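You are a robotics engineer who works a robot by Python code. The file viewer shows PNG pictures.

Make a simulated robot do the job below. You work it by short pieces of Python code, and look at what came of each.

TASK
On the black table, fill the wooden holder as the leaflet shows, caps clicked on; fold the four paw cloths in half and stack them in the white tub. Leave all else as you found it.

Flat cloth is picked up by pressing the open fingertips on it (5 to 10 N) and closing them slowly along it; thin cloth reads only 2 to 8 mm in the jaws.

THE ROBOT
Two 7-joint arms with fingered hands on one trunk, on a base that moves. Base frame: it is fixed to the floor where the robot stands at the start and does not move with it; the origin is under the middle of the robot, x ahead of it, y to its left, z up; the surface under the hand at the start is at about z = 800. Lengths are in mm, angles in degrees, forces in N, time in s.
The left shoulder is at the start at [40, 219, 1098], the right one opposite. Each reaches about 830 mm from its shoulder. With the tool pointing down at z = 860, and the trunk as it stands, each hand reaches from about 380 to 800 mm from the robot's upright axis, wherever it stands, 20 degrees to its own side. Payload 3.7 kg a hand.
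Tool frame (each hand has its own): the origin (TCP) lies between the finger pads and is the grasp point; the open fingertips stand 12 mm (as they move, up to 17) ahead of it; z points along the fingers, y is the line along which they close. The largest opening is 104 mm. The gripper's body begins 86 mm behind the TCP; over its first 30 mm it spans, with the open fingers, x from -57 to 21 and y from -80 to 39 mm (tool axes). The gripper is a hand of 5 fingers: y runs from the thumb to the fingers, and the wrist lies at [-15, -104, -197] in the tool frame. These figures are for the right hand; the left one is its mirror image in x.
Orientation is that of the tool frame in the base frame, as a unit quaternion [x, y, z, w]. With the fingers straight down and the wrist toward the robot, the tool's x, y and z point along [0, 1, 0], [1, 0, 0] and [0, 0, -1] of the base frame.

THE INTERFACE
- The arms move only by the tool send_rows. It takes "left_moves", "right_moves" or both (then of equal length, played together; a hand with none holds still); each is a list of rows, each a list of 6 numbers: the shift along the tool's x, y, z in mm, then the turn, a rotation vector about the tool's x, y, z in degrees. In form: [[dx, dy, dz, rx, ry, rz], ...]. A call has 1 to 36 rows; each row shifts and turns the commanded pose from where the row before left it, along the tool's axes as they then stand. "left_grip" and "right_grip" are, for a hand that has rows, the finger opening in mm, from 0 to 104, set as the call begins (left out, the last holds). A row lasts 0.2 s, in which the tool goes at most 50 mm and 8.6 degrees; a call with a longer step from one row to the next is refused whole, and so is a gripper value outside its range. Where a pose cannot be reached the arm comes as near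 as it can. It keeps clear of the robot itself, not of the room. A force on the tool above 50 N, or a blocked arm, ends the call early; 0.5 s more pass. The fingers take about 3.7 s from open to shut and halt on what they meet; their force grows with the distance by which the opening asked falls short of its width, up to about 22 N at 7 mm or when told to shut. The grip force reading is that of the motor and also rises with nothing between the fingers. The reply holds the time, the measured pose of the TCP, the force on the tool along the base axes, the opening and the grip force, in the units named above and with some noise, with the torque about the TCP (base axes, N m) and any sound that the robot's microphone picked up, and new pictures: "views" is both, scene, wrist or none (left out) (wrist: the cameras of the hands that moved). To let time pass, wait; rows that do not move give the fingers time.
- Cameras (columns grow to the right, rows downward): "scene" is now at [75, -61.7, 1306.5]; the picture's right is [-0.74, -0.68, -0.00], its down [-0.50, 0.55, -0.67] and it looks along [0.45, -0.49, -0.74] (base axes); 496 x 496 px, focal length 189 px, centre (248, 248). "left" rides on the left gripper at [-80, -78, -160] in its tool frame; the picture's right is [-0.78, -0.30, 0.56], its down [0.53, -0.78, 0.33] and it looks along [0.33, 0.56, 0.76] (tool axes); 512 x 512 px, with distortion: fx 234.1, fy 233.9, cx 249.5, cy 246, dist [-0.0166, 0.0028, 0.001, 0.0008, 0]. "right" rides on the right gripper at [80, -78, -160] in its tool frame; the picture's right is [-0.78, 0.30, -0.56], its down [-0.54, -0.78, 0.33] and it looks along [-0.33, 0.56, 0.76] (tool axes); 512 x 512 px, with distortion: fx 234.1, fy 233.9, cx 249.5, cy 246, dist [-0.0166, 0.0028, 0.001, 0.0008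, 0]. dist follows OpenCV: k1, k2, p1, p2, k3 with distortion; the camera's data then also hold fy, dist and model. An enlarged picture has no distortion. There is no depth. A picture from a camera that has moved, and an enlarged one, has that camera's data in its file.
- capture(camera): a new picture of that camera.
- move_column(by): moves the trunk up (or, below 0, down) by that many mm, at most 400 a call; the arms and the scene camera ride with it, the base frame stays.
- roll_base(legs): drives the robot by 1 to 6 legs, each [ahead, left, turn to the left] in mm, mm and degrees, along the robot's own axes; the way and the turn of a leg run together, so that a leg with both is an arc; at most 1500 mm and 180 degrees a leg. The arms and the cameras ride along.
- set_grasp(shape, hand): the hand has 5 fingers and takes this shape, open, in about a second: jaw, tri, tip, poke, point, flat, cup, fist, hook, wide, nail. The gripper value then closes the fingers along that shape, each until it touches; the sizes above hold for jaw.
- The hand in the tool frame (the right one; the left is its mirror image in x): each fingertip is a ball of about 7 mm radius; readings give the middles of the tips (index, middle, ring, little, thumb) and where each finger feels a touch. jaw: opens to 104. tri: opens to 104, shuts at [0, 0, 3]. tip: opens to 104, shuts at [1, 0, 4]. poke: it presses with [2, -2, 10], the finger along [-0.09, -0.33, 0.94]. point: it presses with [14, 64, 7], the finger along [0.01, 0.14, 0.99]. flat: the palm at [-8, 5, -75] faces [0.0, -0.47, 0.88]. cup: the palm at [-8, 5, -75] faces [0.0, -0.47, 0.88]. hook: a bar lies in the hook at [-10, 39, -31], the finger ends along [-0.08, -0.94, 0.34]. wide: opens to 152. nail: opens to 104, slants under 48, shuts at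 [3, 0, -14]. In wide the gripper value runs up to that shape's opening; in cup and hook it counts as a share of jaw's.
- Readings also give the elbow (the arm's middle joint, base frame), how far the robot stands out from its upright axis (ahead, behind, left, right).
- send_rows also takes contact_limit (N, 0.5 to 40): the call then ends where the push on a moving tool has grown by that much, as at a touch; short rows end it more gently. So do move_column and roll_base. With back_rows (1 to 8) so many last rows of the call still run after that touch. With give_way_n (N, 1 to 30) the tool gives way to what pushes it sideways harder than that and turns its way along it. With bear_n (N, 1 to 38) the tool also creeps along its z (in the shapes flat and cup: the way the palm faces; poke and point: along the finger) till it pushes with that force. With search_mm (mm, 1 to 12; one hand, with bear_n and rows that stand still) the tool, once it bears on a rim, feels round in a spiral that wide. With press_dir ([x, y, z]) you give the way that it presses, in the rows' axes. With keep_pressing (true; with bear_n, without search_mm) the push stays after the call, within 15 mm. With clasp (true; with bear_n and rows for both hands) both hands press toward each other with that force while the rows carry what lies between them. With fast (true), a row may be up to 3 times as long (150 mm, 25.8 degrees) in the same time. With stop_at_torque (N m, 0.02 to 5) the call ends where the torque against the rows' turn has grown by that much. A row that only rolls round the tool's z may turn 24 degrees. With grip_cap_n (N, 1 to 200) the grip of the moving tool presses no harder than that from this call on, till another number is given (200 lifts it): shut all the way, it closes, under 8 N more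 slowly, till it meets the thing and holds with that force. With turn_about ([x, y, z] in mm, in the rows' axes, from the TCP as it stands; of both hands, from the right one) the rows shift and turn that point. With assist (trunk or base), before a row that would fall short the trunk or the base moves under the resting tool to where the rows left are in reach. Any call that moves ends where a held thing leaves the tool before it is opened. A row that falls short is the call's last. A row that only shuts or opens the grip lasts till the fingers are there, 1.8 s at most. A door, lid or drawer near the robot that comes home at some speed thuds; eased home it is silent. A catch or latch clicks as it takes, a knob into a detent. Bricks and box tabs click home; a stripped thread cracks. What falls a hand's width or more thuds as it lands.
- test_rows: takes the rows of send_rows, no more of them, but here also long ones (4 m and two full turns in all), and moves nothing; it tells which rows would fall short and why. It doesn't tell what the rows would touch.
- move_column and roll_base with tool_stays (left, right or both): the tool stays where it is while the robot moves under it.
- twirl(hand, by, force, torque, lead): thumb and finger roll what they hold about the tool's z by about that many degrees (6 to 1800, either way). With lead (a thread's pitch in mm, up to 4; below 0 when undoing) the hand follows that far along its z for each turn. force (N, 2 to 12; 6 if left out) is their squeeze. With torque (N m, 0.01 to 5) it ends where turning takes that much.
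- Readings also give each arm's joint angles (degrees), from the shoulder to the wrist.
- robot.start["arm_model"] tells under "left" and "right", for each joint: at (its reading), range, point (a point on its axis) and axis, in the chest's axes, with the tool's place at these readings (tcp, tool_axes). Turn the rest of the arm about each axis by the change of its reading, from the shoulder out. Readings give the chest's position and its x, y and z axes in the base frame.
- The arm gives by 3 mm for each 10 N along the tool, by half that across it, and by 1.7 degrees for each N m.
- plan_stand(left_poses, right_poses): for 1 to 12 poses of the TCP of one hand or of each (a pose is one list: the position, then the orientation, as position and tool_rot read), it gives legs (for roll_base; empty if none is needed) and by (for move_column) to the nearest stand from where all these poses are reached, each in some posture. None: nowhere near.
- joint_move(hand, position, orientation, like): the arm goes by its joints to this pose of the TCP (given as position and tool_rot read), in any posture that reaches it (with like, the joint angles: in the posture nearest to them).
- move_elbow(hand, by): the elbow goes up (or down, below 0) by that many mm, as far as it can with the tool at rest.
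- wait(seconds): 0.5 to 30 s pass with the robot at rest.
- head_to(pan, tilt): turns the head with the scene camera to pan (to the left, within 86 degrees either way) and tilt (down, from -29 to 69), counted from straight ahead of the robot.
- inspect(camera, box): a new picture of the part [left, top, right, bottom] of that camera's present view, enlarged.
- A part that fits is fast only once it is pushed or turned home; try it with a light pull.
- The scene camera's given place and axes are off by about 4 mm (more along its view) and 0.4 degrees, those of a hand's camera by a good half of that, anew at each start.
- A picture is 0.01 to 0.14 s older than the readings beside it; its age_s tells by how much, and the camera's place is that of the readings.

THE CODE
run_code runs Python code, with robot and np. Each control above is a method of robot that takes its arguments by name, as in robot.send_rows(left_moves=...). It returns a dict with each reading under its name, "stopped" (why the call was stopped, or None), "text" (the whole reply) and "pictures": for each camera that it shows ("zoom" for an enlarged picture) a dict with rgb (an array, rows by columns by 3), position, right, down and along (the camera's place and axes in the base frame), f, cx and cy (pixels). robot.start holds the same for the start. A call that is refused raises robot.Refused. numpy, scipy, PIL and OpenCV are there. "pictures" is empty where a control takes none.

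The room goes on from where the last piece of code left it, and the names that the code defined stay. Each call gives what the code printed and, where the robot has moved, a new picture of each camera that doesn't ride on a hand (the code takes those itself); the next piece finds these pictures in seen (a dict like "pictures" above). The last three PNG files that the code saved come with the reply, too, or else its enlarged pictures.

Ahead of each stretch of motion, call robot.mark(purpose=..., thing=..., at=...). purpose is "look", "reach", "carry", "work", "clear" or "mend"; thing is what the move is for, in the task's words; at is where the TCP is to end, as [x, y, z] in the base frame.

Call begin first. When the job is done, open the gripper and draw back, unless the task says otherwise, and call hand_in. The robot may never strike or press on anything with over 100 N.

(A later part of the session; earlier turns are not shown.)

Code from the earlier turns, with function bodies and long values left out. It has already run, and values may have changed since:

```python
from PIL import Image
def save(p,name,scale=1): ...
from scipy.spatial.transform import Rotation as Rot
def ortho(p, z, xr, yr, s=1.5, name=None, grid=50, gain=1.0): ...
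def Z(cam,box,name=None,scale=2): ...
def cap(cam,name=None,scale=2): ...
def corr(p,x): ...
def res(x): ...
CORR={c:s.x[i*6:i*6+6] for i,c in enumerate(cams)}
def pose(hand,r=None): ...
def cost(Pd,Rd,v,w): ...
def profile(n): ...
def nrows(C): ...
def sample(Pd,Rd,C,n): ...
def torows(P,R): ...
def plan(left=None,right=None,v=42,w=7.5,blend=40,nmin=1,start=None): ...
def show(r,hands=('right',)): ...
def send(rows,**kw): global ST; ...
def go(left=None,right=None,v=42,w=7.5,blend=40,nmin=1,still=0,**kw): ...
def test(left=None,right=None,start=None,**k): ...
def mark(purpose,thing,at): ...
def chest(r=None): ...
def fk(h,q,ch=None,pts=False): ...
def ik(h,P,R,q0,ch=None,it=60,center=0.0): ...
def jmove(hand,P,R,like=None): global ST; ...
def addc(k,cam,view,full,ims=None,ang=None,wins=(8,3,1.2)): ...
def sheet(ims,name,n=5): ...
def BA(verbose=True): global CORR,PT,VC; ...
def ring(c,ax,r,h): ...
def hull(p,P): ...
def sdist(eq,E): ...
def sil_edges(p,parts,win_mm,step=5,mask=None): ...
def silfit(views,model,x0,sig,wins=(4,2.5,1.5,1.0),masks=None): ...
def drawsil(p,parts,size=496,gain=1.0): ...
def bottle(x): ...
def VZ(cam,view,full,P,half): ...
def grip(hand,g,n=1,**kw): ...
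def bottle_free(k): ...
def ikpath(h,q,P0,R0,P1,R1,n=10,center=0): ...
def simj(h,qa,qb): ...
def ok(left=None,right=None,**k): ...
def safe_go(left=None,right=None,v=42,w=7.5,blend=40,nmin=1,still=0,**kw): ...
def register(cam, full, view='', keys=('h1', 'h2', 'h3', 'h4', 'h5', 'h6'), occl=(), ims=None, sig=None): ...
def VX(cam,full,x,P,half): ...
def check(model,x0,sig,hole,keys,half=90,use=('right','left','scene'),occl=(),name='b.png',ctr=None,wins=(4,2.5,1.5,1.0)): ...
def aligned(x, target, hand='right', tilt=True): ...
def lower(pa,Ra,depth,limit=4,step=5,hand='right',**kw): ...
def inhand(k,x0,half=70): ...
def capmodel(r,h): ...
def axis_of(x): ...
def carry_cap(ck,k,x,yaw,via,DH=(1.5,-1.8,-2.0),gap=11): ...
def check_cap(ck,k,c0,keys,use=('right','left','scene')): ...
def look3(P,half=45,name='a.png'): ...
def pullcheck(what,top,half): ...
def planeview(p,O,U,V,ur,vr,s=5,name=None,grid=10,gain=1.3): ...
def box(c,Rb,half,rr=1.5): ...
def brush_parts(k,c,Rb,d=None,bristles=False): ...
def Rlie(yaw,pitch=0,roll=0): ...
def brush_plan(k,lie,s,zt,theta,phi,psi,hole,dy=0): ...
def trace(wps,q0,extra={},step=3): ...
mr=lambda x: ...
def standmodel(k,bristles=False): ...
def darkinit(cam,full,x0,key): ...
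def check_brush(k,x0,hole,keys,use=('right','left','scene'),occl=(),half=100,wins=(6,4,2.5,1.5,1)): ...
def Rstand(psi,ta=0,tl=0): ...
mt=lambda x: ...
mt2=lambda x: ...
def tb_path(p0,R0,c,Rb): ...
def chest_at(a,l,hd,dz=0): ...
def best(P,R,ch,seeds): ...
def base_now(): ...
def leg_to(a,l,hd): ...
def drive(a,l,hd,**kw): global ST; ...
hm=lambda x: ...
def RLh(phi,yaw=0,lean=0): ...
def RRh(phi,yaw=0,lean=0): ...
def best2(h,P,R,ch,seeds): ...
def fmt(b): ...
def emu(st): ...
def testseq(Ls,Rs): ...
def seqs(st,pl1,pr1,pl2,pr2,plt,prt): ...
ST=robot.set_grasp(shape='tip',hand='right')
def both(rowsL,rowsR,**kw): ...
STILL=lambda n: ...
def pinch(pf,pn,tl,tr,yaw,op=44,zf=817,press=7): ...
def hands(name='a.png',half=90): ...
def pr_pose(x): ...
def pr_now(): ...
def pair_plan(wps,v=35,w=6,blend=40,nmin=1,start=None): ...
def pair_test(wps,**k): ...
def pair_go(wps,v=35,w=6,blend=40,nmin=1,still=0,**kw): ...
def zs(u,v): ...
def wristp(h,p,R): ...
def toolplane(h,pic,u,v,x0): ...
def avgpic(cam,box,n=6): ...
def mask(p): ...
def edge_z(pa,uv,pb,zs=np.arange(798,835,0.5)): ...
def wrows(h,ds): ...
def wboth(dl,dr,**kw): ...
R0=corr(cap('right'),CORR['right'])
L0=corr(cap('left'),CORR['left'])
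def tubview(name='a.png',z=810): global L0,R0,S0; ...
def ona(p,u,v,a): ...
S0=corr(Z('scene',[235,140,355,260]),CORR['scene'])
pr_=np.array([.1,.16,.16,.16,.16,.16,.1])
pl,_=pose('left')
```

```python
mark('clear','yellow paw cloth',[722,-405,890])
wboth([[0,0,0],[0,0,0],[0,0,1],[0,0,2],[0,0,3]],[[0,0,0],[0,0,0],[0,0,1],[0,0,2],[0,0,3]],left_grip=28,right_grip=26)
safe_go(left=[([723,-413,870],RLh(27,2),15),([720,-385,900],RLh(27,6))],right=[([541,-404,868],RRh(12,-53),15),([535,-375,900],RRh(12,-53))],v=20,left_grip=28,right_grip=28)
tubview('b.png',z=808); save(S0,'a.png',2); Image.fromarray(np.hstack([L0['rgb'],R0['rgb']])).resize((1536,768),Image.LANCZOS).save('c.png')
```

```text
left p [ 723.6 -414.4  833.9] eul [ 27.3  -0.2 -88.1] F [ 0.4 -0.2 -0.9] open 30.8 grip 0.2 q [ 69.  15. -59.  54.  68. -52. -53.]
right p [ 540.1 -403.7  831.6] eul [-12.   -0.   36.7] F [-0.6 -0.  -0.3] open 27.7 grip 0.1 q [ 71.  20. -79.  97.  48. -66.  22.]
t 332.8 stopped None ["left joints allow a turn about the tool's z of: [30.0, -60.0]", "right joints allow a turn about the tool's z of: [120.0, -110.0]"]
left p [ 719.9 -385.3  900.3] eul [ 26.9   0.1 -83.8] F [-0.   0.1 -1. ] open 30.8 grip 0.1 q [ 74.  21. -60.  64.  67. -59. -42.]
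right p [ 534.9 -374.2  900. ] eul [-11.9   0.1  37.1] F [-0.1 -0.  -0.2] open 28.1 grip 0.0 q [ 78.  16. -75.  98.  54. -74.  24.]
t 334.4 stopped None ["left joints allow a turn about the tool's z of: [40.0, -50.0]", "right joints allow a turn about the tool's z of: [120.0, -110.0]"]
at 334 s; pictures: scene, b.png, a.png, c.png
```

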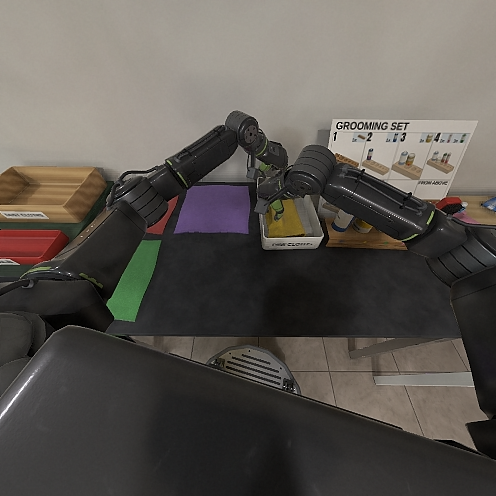

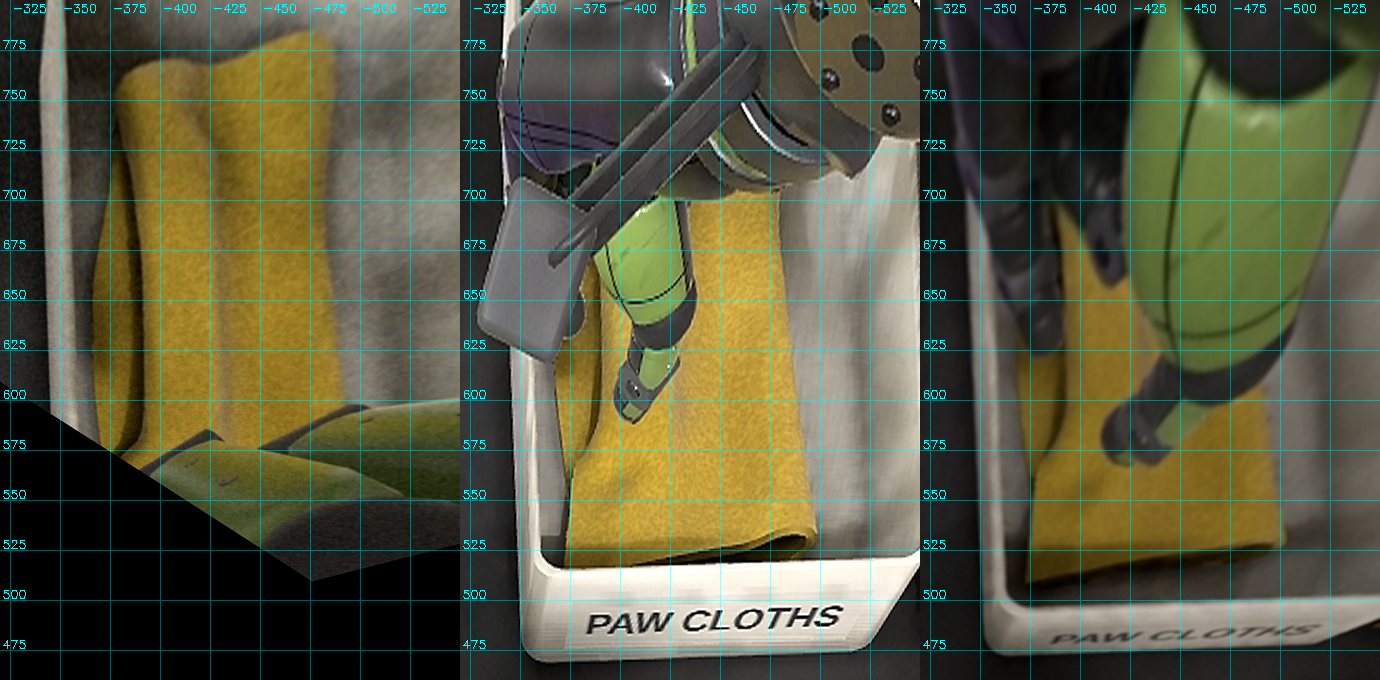

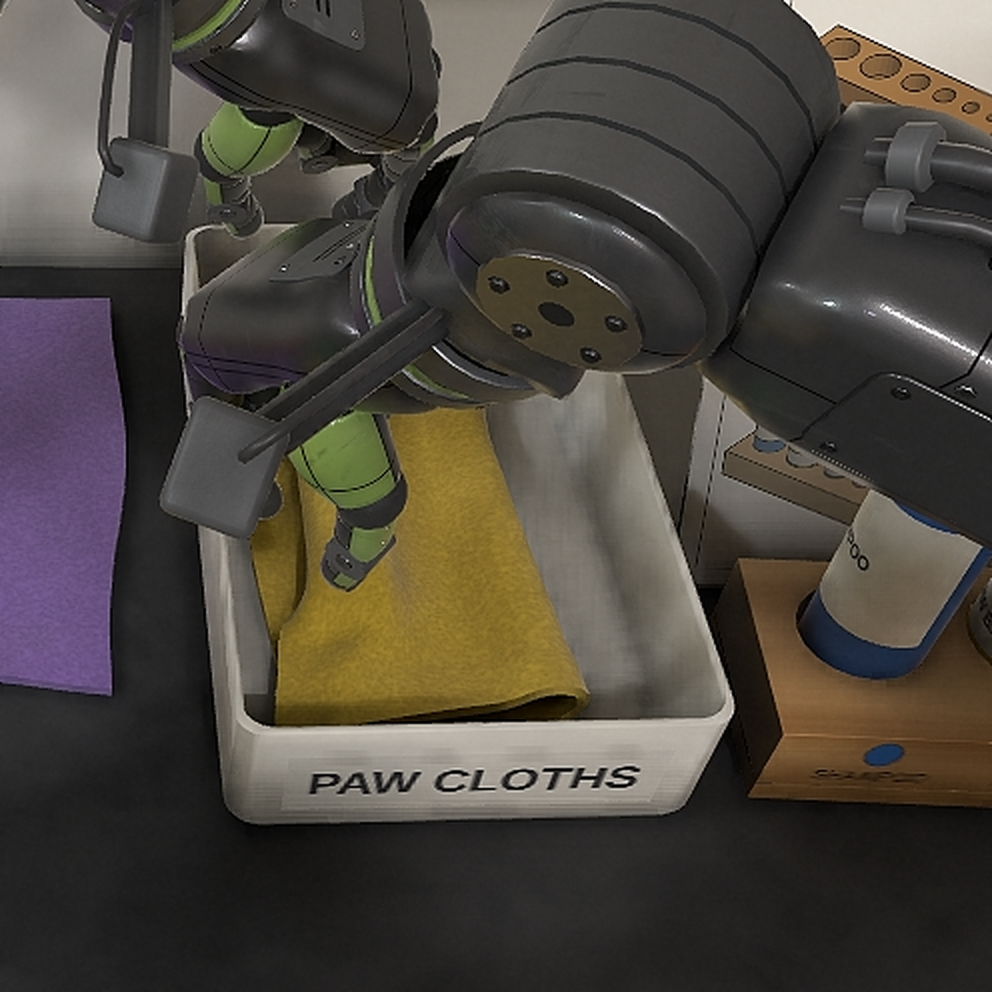

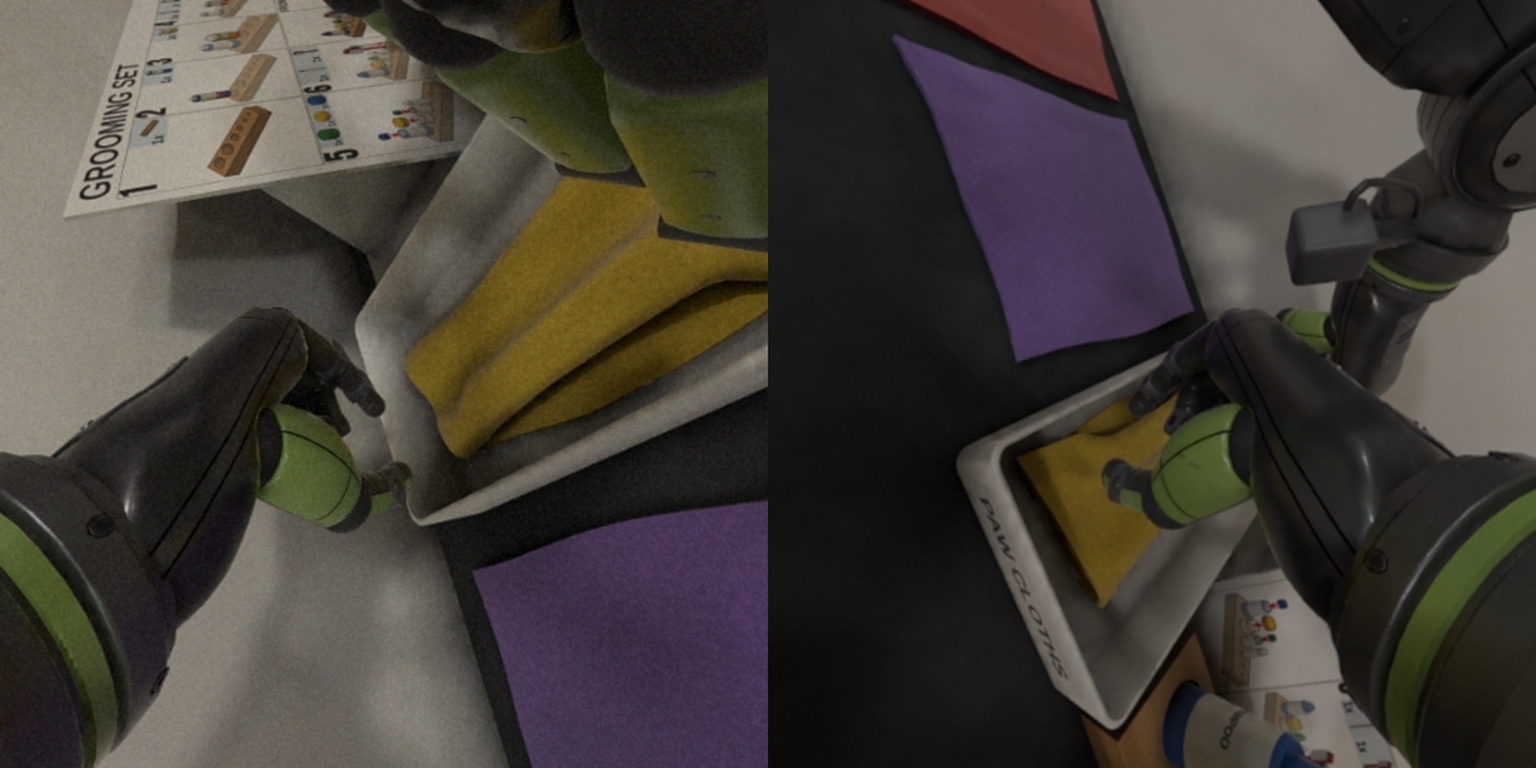

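```python
La=avgpic('left',[260,200,400,340]); save(La,'a.png',2)
Lb=avgpic('left',[370,130,512,272]); save(Lb,'b.png',2)
Ra=avgpic('right',[150,230,290,370]); save(Ra,'c.png',2)
print(La['position'],Ra['position'])
```

```text
[ 567.5 -323.8 1006.3] [ 404.3 -331.9 1041.1]
at 334 s; pictures: a.png, b.png, c.png
```

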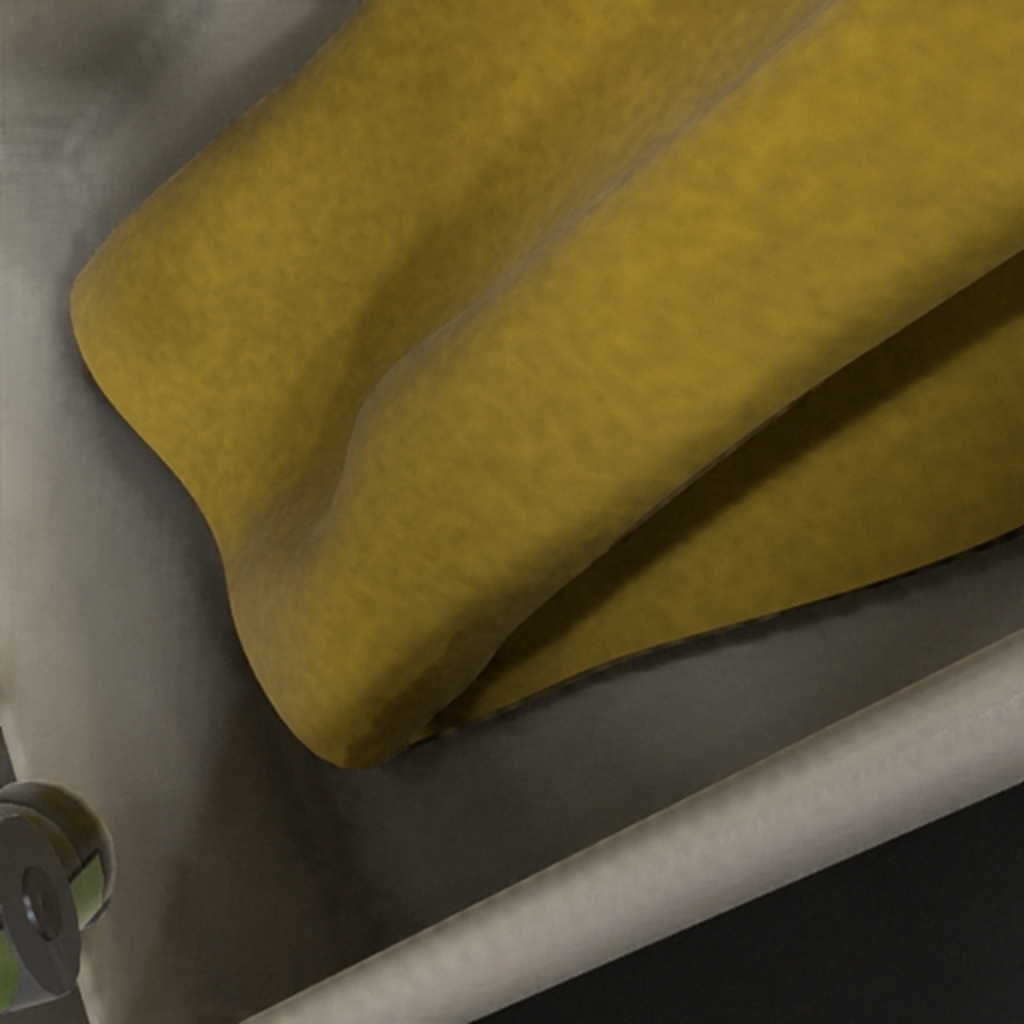

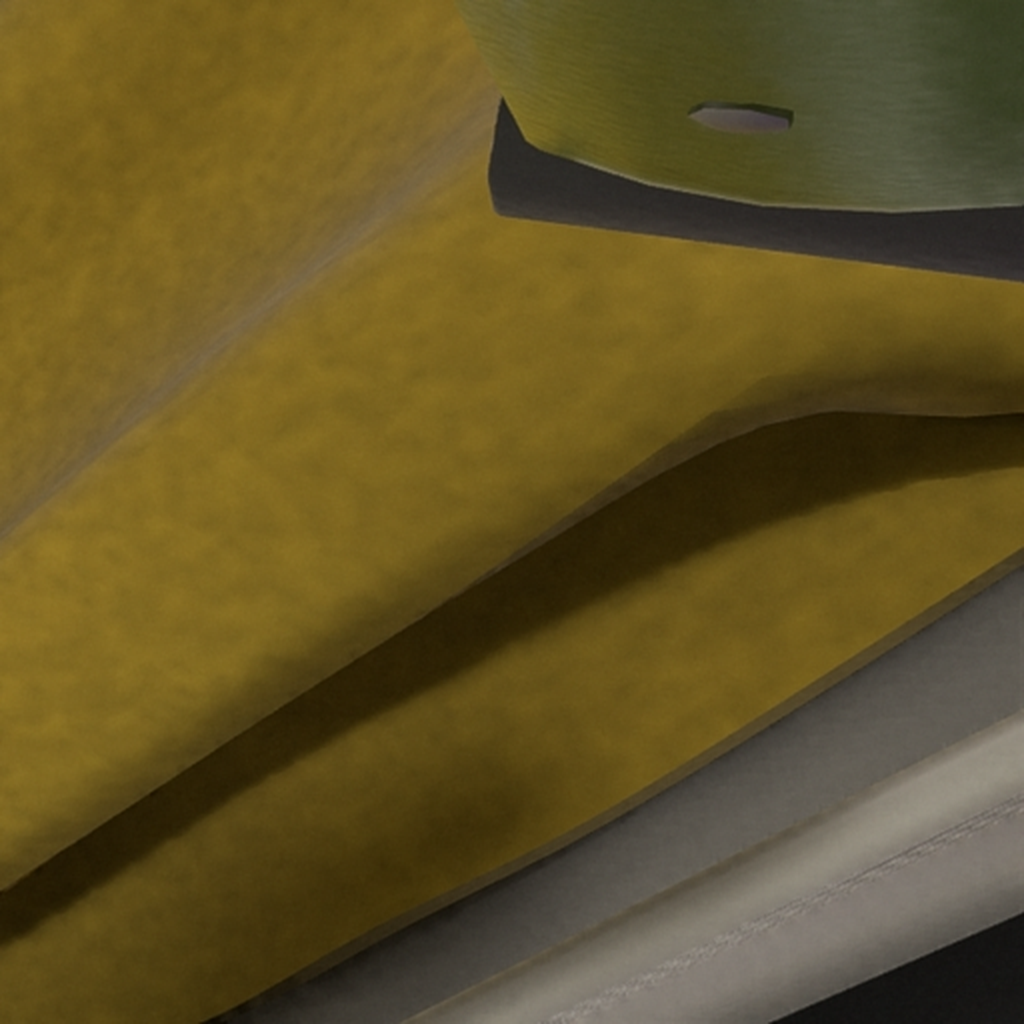

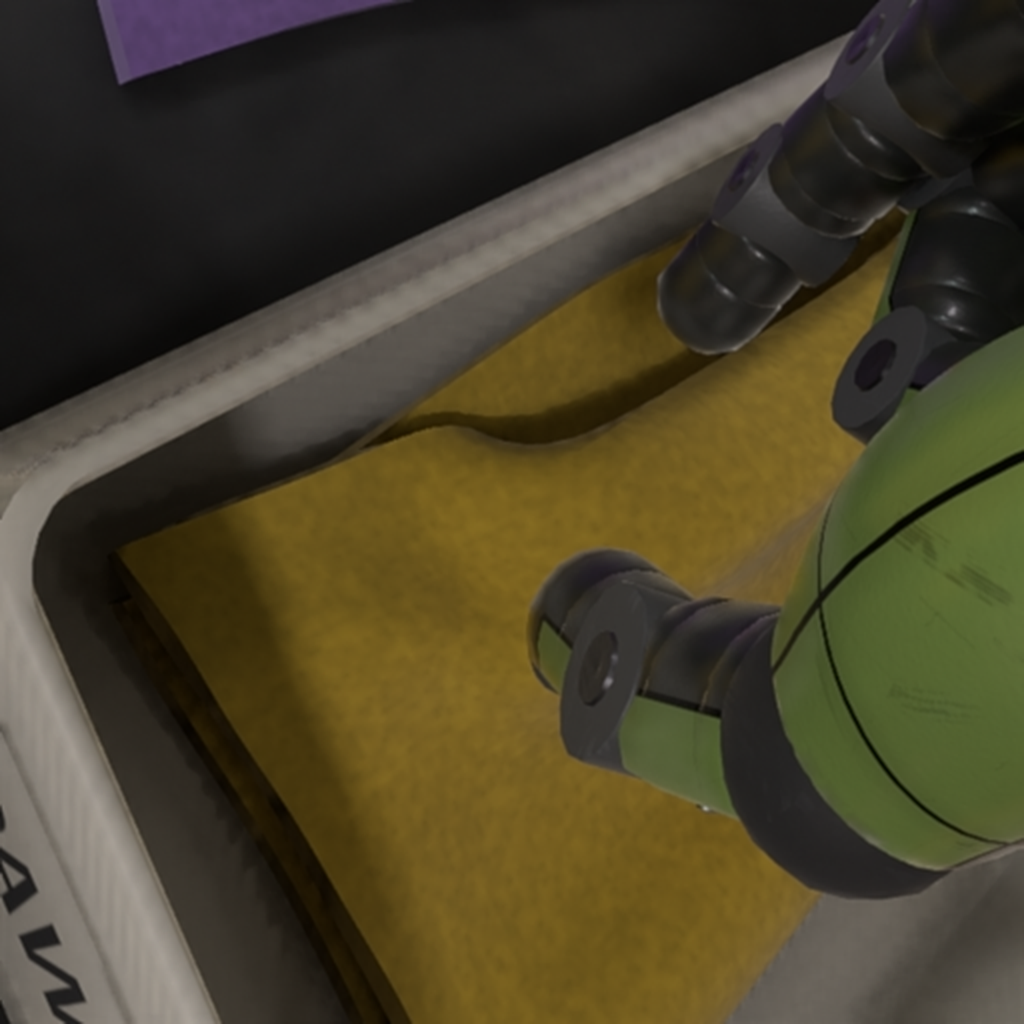

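```python
def pitch(b,R): return Rot.from_euler('y',-b,degrees=True).as_matrix()@R
def seqtest(Ls,Rs):
    return testseq([(np.array(p,float),R) for p,R in Ls],[(np.array(p,float),R) for p,R in Rs])
RLc=RLh(27,0); RRc=RRh(12,-53)
for b1,b2 in[(15,30),(20,40)]:
    Ls=[([750,-200,900],RLc),([768,-84,850],RLc),([768,-84,812],RLc),([755,-190,930],pitch(b1/2,RLc)),([735,-295,1040],pitch(b1,RLc)),([722,-350,1090],pitch(b1,RLh(27,2))),([722,-355,1034],pitch(b1,RLh(27,2))),([722,-475,914],RLh(27,2)),([722,-435,860],RLh(27,2)),([722,-398,843],RLh(27,2))]
    Rs=[([560,-200,900],RRc),([577,-80,850],RRc),([577,-80,812],RRc),([570,-190,930],pitch(b2/2,RRc)),([553,-297,1040],pitch(b2,RRc)),([540,-356,1090],pitch(b2,RRc)),([540,-361,1034],pitch(b2*.8,RRc)),([540,-481,914],pitch(5,RRc)),([540,-441,860],RRc),([540,-404,843],RRc)]
    print(b1,b2,seqtest(Ls,Rs))
print([ (j['range']) for j in robot.start['arm_model']['right']['joints']] if 'joints' in robot.start['arm_model']['right'] else robot.start['arm_model']['right'])
```

```text
15 30 ['right hand would fall short: row 2, 3, 4 (row 2: joint 2 at its end (1 is at the shoulder); short by 81.0 mm and 0.0 degrees; another posture of the arm reaches the last pose; with assist the robot looks for a place from which the rows are in reach)']
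20 40 ['right hand would fall short: row 2, 3, 4 (row 2: joint 2 at its end (1 is at the shoulder); short by 81.0 mm and 0.0 degrees; another posture of the arm reaches the last pose; with assist the robot looks for a place from which the rows are in reach)']
{'at': [15.7, 93.35, 20.66, 122.38, 92.13, -87.33, 33.46], 'range': [[-66.0, 170.0], [-23.0, 147.0], [-147.0, 147.0], [2.0, 144.0], [-164.0, 164.0], [-115.0, 115.0], [-172.0, 172.0]], 'point': [[39.0, -148.2, 0.9], [39.0, -216.8, 1.1], [37.5, -311.7, 6.6], [50.1, -532.9, 31.5], [122.9, -497.7, 82.8], [260.0, -387.6, 176.3], [293.5, -387.6, 132.6]], 'axis': [[0.0, -1.0, 0.0022], [-0.9624, -0.0006, -0.2715], [-0.0158, -0.9982, 0.0583], [-0.5931, 0.0564, 0.8031], [0.6883, 0.553, 0.4695], [0.4394, -0.8328, 0.3367], [0.6087, 0.0004, -0.7934]], 'slides': [False, False, False, False, False, False, False], 'tcp': [366.1, -372.7, -20.1], 'tool_axes': [[-0.0023, 1.0, -0.0013], [1.0, 0.0023, 0.0087], [0.0087, -0.0013, -1.0]]}
at 334 s; pictures: scene
```

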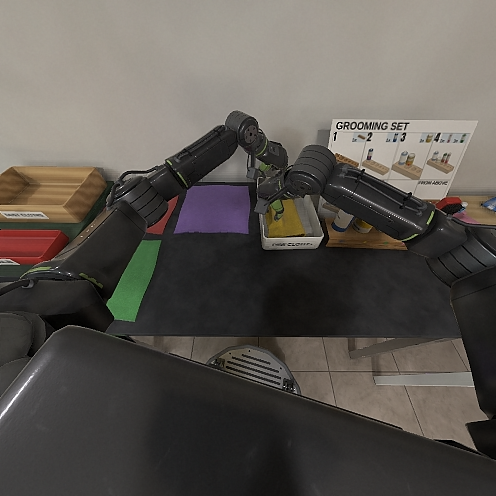

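```python
def purple_seq(ry=-53,b1=15,b2=30):
    RRc=RRh(12,ry); RLc=RLh(27,0)
    Ls=[([750,-200,900],RLc),([768,-84,850],RLc),([768,-84,810],RLc),([755,-190,930],pitch(b1/2,RLc)),([735,-295,1040],pitch(b1,RLc)),([722,-350,1090],pitch(b1,RLh(27,2))),([722,-355,1034],pitch(b1,RLh(27,2))),([722,-485,904],RLh(27,2)),([722,-455,850],RLh(27,2)),([722,-398,835],RLh(27,2))]
    Rs=[([560,-200,900],RRc),([577,-80,850],RRc),([577,-80,810],RRc),([570,-190,930],pitch(b2/2,RRc)),([553,-297,1040],pitch(b2,RRc)),([540,-356,1090],pitch(b2,RRc)),([540,-361,1034],pitch(b2*.8,RRc)),([540,-491,904],pitch(5,RRc)),([540,-461,850],RRc),([540,-404,835],RRc)]
    return Ls,Rs
def standtest(st,Ls,Rs):
    f=emu(st); return [x[:150] for x in testseq([f(*x) for x in Ls],[f(*x) for x in Rs])]
for ry in(-53,-30):
    Ls,Rs=purple_seq(ry)
    for st in[(35,-297,-5),(35,-297,0),(35,-260,-10),(35,-260,-5),(35,-220,-15),(35,-220,-10),(35,-220,-5),(35,-190,-15)]:
        print(ry,st,standtest(st,Ls,Rs))
```

```text
-53 (35, -297, -5) ['left hand would fall short: row 3, 8, 9 (row 3: the arm is stretched; short by 15.0 mm and 0.0 degrees; another posture of the arm reaches the last po', 'right hand would fall short: row 2, 3 (row 2: joint 2 at its end (1 is at the shoulder); short by 15.0 mm and 0.0 degrees; another posture of the arm ']
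-53 (35, -297, 0) ['left hand would fall short: row 2, 3, 4, 8, 9, 10 (row 2: the arm is stretched; short by 52.0 mm and 0.0 degrees; the last pose is in reach with the t']
-53 (35, -260, -10) ['left hand would fall short: row 8, 9 (row 8: joint 4 at its end (1 is at the shoulder); short by 18.0 mm and 2.0 degrees; another posture of the arm r', 'right hand would fall short: row 2, 3 (row 2: joint 2 at its end (1 is at the shoulder); short by 10.0 mm and 0.0 degrees; another posture of the arm ']
-53 (35, -260, -5) ['left hand would fall short: row 8, 9, 10 (row 8: the arm is stretched; short by 53.0 mm and 5.0 degrees; the last pose is in reach with the trunk move']
-53 (35, -220, -15) ['left hand would fall short: row 8, 9 (row 8: the arm is stretched; short by 23.0 mm and 2.0 degrees; another posture of the arm reaches the last pose;', 'right hand would fall short: row 2, 3 (row 2: joint 2 at its end (1 is at the shoulder); short by 3.0 mm and 0.0 degrees; another posture of the arm r']
-53 (35, -220, -10) ['left hand would fall short: row 8, 9, 10 (row 8: the arm is stretched; short by 56.0 mm and 5.0 degrees; the last pose is in reach with the trunk move']
-53 (35, -220, -5) ['left hand would fall short: row 8, 9, 10 (row 8: joint 2 at its end (1 is at the shoulder); short by 90.0 mm and 8.0 degrees; no clear posture reaches']
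-53 (35, -190, -15) ['left hand would fall short: row 8, 9, 10 (row 8: the arm is stretched; short by 51.0 mm and 4.0 degrees; another posture of the arm reaches the last p']
-30 (35, -297, -5) ['left hand would fall short: row 3, 8, 9 (row 3: the arm is stretched; short by 15.0 mm and 0.0 degrees; another posture of the arm reaches the last po']
-30 (35, -297, 0) ['left hand would fall short: row 2, 3, 4, 8, 9, 10 (row 2: the arm is stretched; short by 52.0 mm and 0.0 degrees; the last pose is in reach with the t']
-30 (35, -260, -10) ['left hand would fall short: row 8, 9 (row 8: joint 4 at its end (1 is at the shoulder); short by 18.0 mm and 2.0 degrees; another posture of the arm r']
-30 (35, -260, -5) ['left hand would fall short: row 8, 9, 10 (row 8: the arm is stretched; short by 53.0 mm and 5.0 degrees; the last pose is in reach with the trunk move']
-30 (35, -220, -15) ['left hand would fall short: row 8, 9 (row 8: the arm is stretched; short by 23.0 mm and 2.0 degrees; another posture of the arm reaches the last pose;']
-30 (35, -220, -10) ['left hand would fall short: row 8, 9, 10 (row 8: the arm is stretched; short by 56.0 mm and 5.0 degrees; the last pose is in reach with the trunk move']
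-30 (35, -220, -5) ['left hand would fall short: row 8, 9, 10 (row 8: joint 2 at its end (1 is at the shoulder); short by 90.0 mm and 8.0 degrees; no clear posture reaches']
-30 (35, -190, -15) ['left hand would fall short: row 8, 9, 10 (row 8: the arm is stretched; short by 51.0 mm and 4.0 degrees; another posture of the arm reaches the last p']
at 334 s; pictures: scene
```

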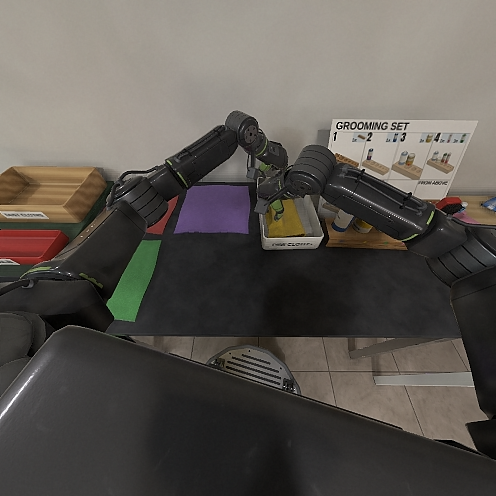

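```python
def purple_seq(ry=-53,rt=12,b1=15,b2=30,ry2=None):
    RRc=RRh(rt,ry); RLc=RLh(27,0); RR2=RRh(rt,ry if ry2 is None else ry2)
    Ls=[([750,-200,900],RLc),([768,-84,850],RLc),([768,-84,808],RLc),([755,-190,930],pitch(b1/2,RLc)),([735,-295,1040],pitch(b1,RLc)),([722,-350,1090],pitch(b1,RLh(27,2))),([722,-355,1034],pitch(b1,RLh(27,2))),([722,-485,904],RLh(27,2)),([722,-455,850],RLh(27,2)),([722,-398,835],RLh(27,2))]
    Rs=[([560,-200,900],RRc),([575,-82,850],RRc),([575,-82,808],RRc),([570,-190,930],pitch(b2/2,RRc)),([553,-297,1040],pitch(b2,RRc)),([540,-356,1090],pitch(b2,RR2)),([540,-361,1034],pitch(b2*.8,RR2)),([540,-491,904],pitch(5,RR2)),([540,-461,850],RR2),([540,-404,835],RR2)]
    return Ls,Rs
b,h=base_now()
for ry,rt in[(-30,12),(-30,25),(-15,22),(0,22)]:
    Ls,Rs=purple_seq(ry,rt,b2=20)
    for st in[(b[0],b[1],h),(35,-270,-13),(35,-255,-15),(35,-240,-18)]:
        print(ry,rt,np.round(st),[x[:110] for x in standtest(st,Ls,Rs)])
```

```text
-30 12 [  32. -297.  -15.] ['right hand would fall short: row 2, 3, 4 (row 2: joint 2 at its end (1 is at the shoulder); short by 57.0 mm a']
-30 12 [  35 -270  -13] ['right hand would fall short: row 2, 3 (row 2: joint 2 at its end (1 is at the shoulder); short by 16.0 mm and ']
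-30 12 [  35 -255  -15] ['right hand would fall short: row 2, 3 (row 2: joint 2 at its end (1 is at the shoulder); short by 15.0 mm and ']
-30 12 [  35 -240  -18] ['right hand would fall short: row 2, 3 (row 2: joint 2 at its end (1 is at the shoulder); short by 22.0 mm and ']
-30 25 [  32. -297.  -15.] ['right hand would fall short: row 2, 3, 4 (row 2: joint 2 at its end (1 is at the shoulder); short by 56.0 mm a']
-30 25 [  35 -270  -13] ['right hand would fall short: row 2, 3 (row 2: joint 2 at its end (1 is at the shoulder); short by 16.0 mm and ']
-30 25 [  35 -255  -15] ['right hand would fall short: row 2, 3 (row 2: joint 2 at its end (1 is at the shoulder); short by 13.0 mm and ']
-30 25 [  35 -240  -18] ['right hand would fall short: row 2, 3 (row 2: joint 2 at its end (1 is at the shoulder); short by 19.0 mm and ']
-15 22 [  32. -297.  -15.] ['right hand would fall short: row 2, 3, 4 (row 2: joint 2 at its end (1 is at the shoulder); short by 43.0 mm a']
-15 22 [  35 -270  -13] ['right hand would fall short: row 3 (row 3: joint 2 at its end (1 is at the shoulder); short by 32.0 mm and 0.0']
-15 22 [  35 -255  -15] ['right hand would fall short: row 3 (row 3: joint 2 at its end (1 is at the shoulder); short by 41.0 mm and 0.0']
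-15 22 [  35 -240  -18] ['right hand would fall short: row 2, 3 (row 2: joint 2 at its end (1 is at the shoulder); short by 7.0 mm and 0']
0 22 [  32. -297.  -15.] ['right hand would fall short: row 2, 3, 4 (row 2: joint 2 at its end (1 is at the shoulder); short by 42.0 mm a']
0 22 [  35 -270  -13] ['right hand would fall short: row 3 (row 3: joint 2 at its end (1 is at the shoulder); short by 42.0 mm and 0.0']
0 22 [  35 -255  -15] ['right hand would fall short: row 3 (row 3: joint 2 at its end (1 is at the shoulder); short by 35.0 mm and 0.0']
0 22 [  35 -240  -18] ['right hand would fall short: row 2, 3 (row 2: joint 2 at its end (1 is at the shoulder); short by 8.0 mm and 0']
at 334 s; pictures: scene
```

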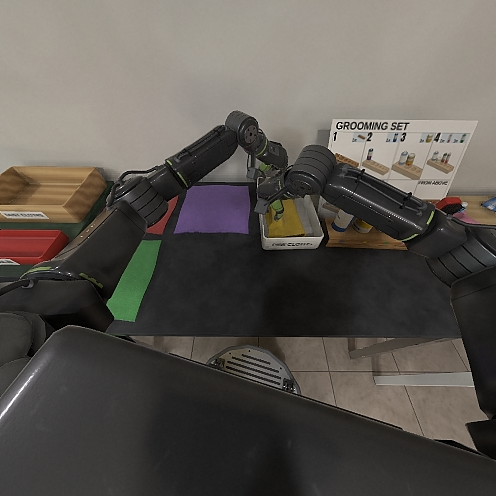

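```python
W=[[655,-330,905,0,195,27,20,0],[665,-278,850,0,197,27,22,0],[667,-278,808,0,198,27,22,0],[660,-280,950,0,198,30,26,0],[645,-295,1085,1,198,38,34,0],[632,-400,1095,2.5,198,40,36,0],[632,-505,1092,2.5,198,42,38,0],[632,-503,1040,2.5,198,38,34,0],[632,-385,925,2.5,198,27,24,0],[632,-420,865,2.5,198,27,24,0],[632,-466,843,2.5,198,27,26,0]]
PP=[pr_pose(w) for w in W]
print(testseq([p[0] for p in PP],[p[1] for p in PP]))
Sp=corr(Z('scene',[165,160,265,260]),CORR['scene']); Lq=corr(cap('left'),CORR['left']); Rq=corr(cap('right'),CORR['right'])
Image.fromarray(np.hstack([ortho(p,800,(520,830),(-360,-200),2.5,grid=25,gain=1.4) for p in (Lq,Sp,Rq)])).save('b.png')
```

```text
['every row is in reach']
at 334 s; pictures: scene, b.png
```

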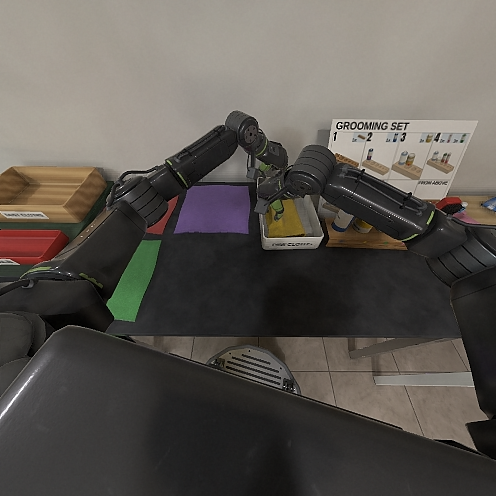

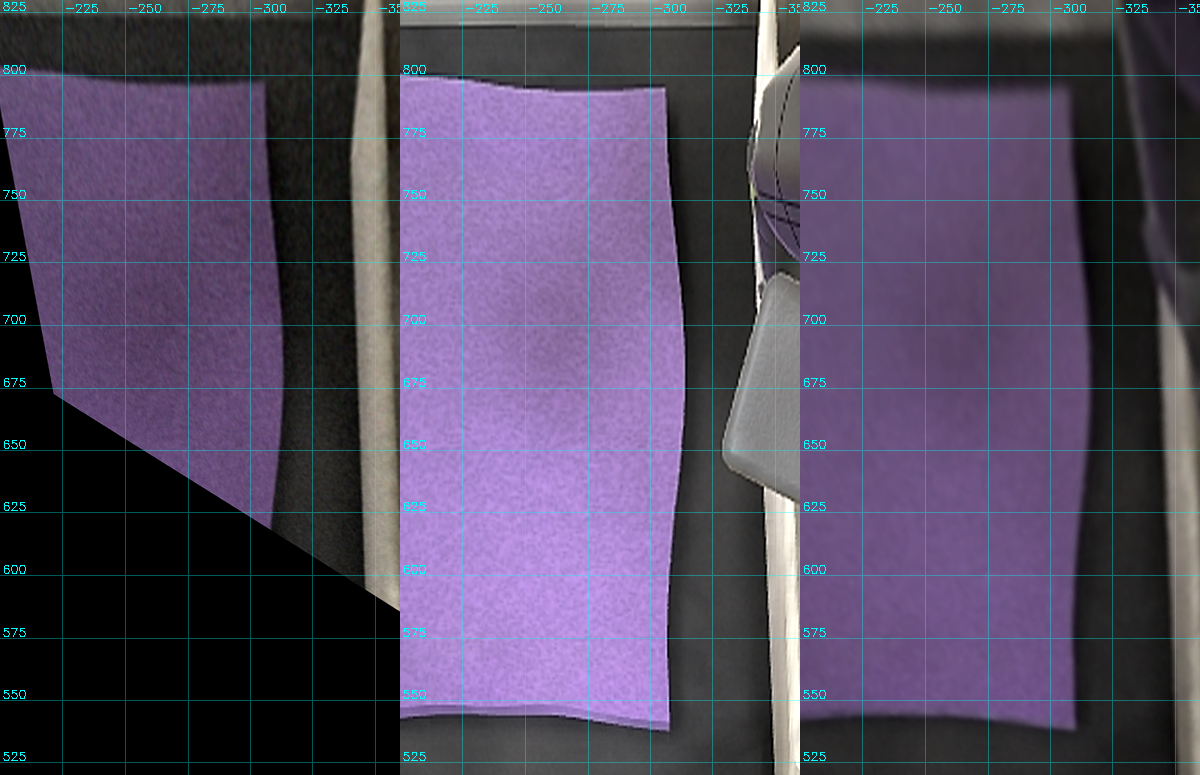

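```python
mark('reach','purple paw cloth, right corners',[766,-278,812])
safe_go(left=[([748,-290,885],RLh(27,1),25),([759,-278,840],RLh(27,0),12),([763,-278,817],RLh(27,0))],
        right=[([555,-292,890],RRh(19,-15),25),([564,-278,840],RRh(22,0),12),([567,-278,816],RRh(22,0))],v=20,left_grip=27,right_grip=27)
both(STILL(7),STILL(7),bear_n=7)
print(ST['left_fingertips'][0],ST['left_fingertips'][4],ST['right_fingertips'][0],ST['right_fingertips'][4])
hands('h.png',70); Z('scene',[195,160,285,250],'a.png')
```

```text
left p [ 763.3 -277.7  816.7] eul [ 26.7  -0.  -89.8] F [ 0.1 -0.2 -1. ] open 27.7 grip 0.1 q [ 66.  26. -52.  49.  81. -56. -76.]
right p [ 567.  -278.5  816.1] eul [-22.    0.2  90.1] F [-0.2 -0.6  0. ] open 28.1 grip 0.1 q [ 70.   3. -78.  72.  79. -53. -50.]
t 337.8 stopped None ["left joints allow a turn about the tool's z of: [20.0, -70.0]", "right joints allow a turn about the tool's z of: [110.0, -60.0]"]
left p [ 766.2 -279.3  811.6] eul [ 26.8  -0.1 -89.7] F [-4.7  1.2  5.5] open 25.5 grip 0.0 q [ 66.  25. -52.  46.  82. -56. -79.]
right p [ 568.4 -277.5  810. ] eul [-22.    0.2  90.1] F [-3.8 -1.5  6. ] open 25.1 grip 0.1 q [ 70.   3. -78.  70.  79. -52. -52.]
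t 339.7 stopped None ['left_mean force: [-2.62, 1.77, 3.47]', 'right_mean force: [-2.52, -0.13, 3.84]', "left joints allow a turn about the tool's z of: [20.0, -70.0]", "right joints allow a turn about the tool's z of: [110.0, -50.0]"]
[0.2, 19.8, 4.1] [0.2, -21.7, 3.1] [0.3, 20.1, 3.9] [0.8, -21.9, 4.7]
at 340 s; pictures: scene, h.png, a.png
```

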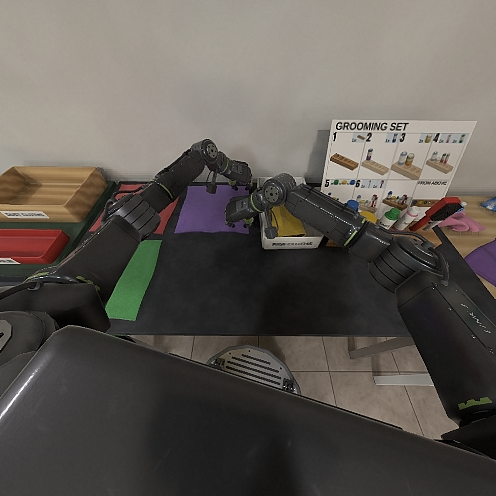

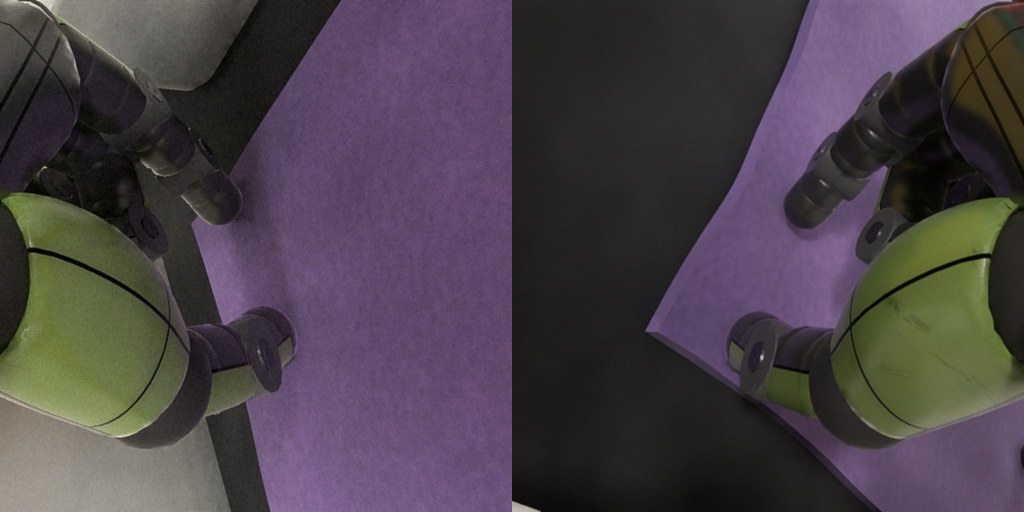

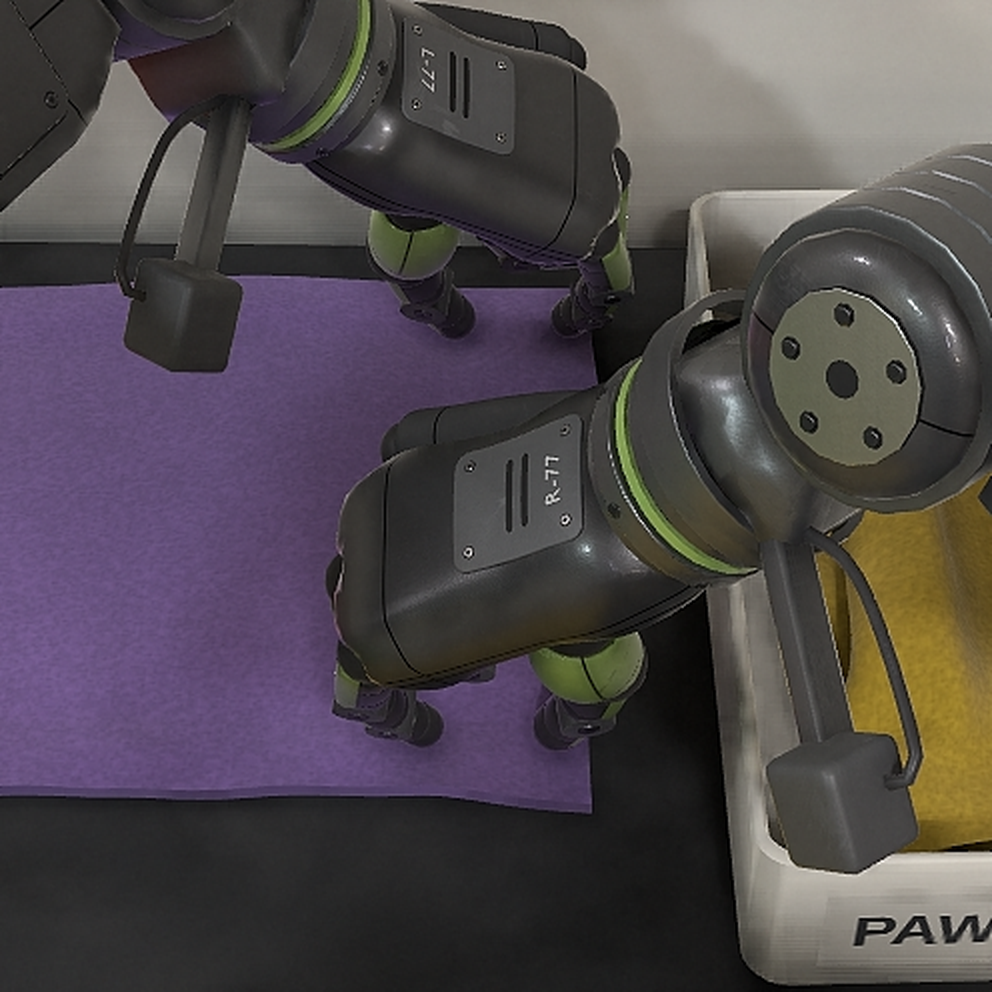

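```python
mark('work','purple paw cloth: pinch its corners',[766,-279,812])
both(STILL(6),STILL(6),left_grip=0,right_grip=0,bear_n=7,grip_cap_n=12)
def gaps():
    o=[]
    for h in('left','right'):
        ft=np.array(ST[h+'_fingertips']); o.append(round(float(np.linalg.norm(ft[0]-ft[4])),1)); print(h,ft[0],ft[4])
    return o
print(gaps())
hands('h.png',70); Z('scene',[195,160,285,250],'a.png')
```

```text
left p [ 769.  -280.8  811.2] eul [ 27.1  -0.3 -90. ] F [-0.8 -2.1  6.7] open 0.0 grip 12.5 q [ 67.  24. -52.  44.  82. -56. -80.]
right p [ 570.5 -276.8  808. ] eul [-22.2  -0.1  90.2] F [-1.4  0.2  8.2] open 7.6 grip 11.9 q [ 70.   2. -78.  69.  79. -52. -52.]
t 342.6 stopped None ['left_mean force: [-2.0, -1.25, 5.71]', 'right_mean force: [-0.7, 0.68, 6.71]', "left joints allow a turn about the tool's z of: [20.0, -70.0]", "right joints allow a turn about the tool's z of: [110.0, -50.0]"]
left [-2.9  0.5  2.5] [ 0.9 -7.9  2.3]
right [2.6 3.5 2.1] [-0.2 -5.1  1.7]
[9.2, 9.1]
at 343 s; pictures: scene, h.png, a.png
```

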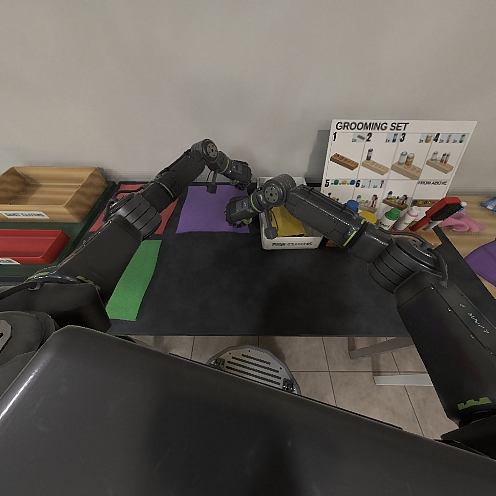

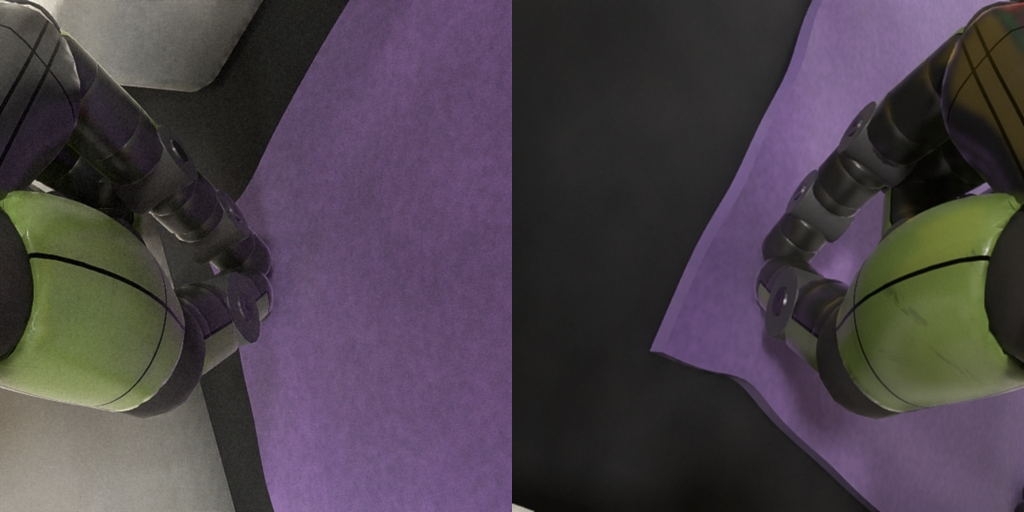

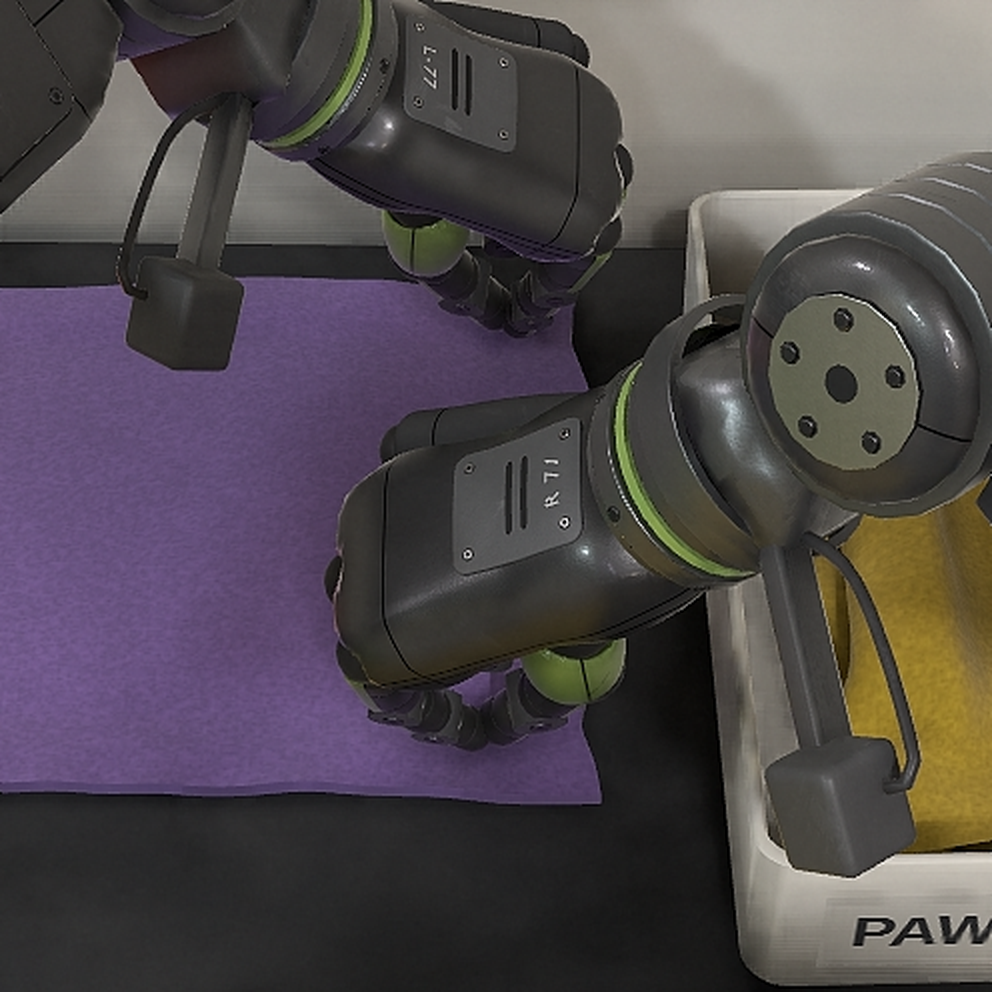

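```python
mark('mend','purple paw cloth: missed pinch, take it on the midline',[772,-169,812])
wboth([[0,0,5],[0,0,8]],[[0,0,5],[0,0,8]])
safe_go(left=[([764,-265,836],RLh(27,0),15),([764,-172,838],RLh(27,0),15),([768,-169,817],RLh(27,0))],
        right=[([566,-262,835],RRh(22,0),15),([566,-174,837],RRh(22,0),15),([569,-171,816],RRh(22,0))],v=20,nmin=9,left_grip=46,right_grip=46)
both(STILL(7),STILL(7),bear_n=7)
print(gaps())
hands('h.png',90); Sp=corr(Z('scene',[165,160,265,260],'a.png'),CORR['scene'])
```

```text
left p [ 769.7 -277.7  818.7] eul [ 26.8  -0.  -89.9] F [ 0.3  0.  -0.9] open 0.0 grip 12.0 q [ 67.  25. -52.  46.  82. -57. -78.]
right p [ 572.  -277.9  816.2] eul [-22.    0.2  90.1] F [ 0.5 -0.3 -0.4] open 5.3 grip 0.0 q [ 70.   3. -77.  70.  79. -53. -51.]
t 343.6 stopped stopped in row 2 (left hand): the held thing left the tool; the commanded pose is now the measured one ["left joints allow a turn about the tool's z of: [20.0, -70.0]", "right joints allow a turn about the tool's z of: [110.0, -50.0]", 'stopped in row 2 (left hand): the held thing left the tool; the commanded pose is now the measured one']
left p [ 767.7 -168.3  817. ] eul [ 27.2  -0.1 -90.1] F [ 0.2 -0.2 -0.8] open 46.0 grip 0.1 q [ 63.  36. -46.  50.  88. -62. -88.]
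right p [ 569.2 -170.5  816. ] eul [-22.2   0.4  90.2] F [-0.1 -0.8 -0.1] open 42.6 grip 0.0 q [ 75. -14. -86.  56.  81. -47. -46.]
t 345.9 stopped None ["left joints allow a turn about the tool's z of: [30.0, -70.0]", "right joints allow a turn about the tool's z of: [80.0, -20.0]"]
left p [ 771.7 -169.2  811.8] eul [ 27.2   0.1 -89.8] F [-5.3  0.8  7. ] open 45.6 grip 0.0 q [ 64.  34. -46.  46.  88. -61. -90.]
right p [ 571.5 -170.7  810.2] eul [-22.3   0.2  90.1] F [-1.5 -0.9  5.2] open 45.6 grip 4.6 q [ 74. -15. -85.  54.  82. -46. -48.]
t 347.8 stopped None ['left_mean force: [-2.81, 1.12, 3.62]', 'right_mean force: [-1.99, -0.38, 3.66]', "left joints allow a turn about the tool's z of: [20.0, -70.0]", "right joints allow a turn about the tool's z of: [80.0, -20.0]"]
left [-0.8 29.8  3.4] [ -0.5 -31.4   3.3]
right [-0.2 29.3  3.9] [  0.6 -32.3   2.8]
[61.2, 61.6]
at 348 s; pictures: scene, h.png, a.png
```

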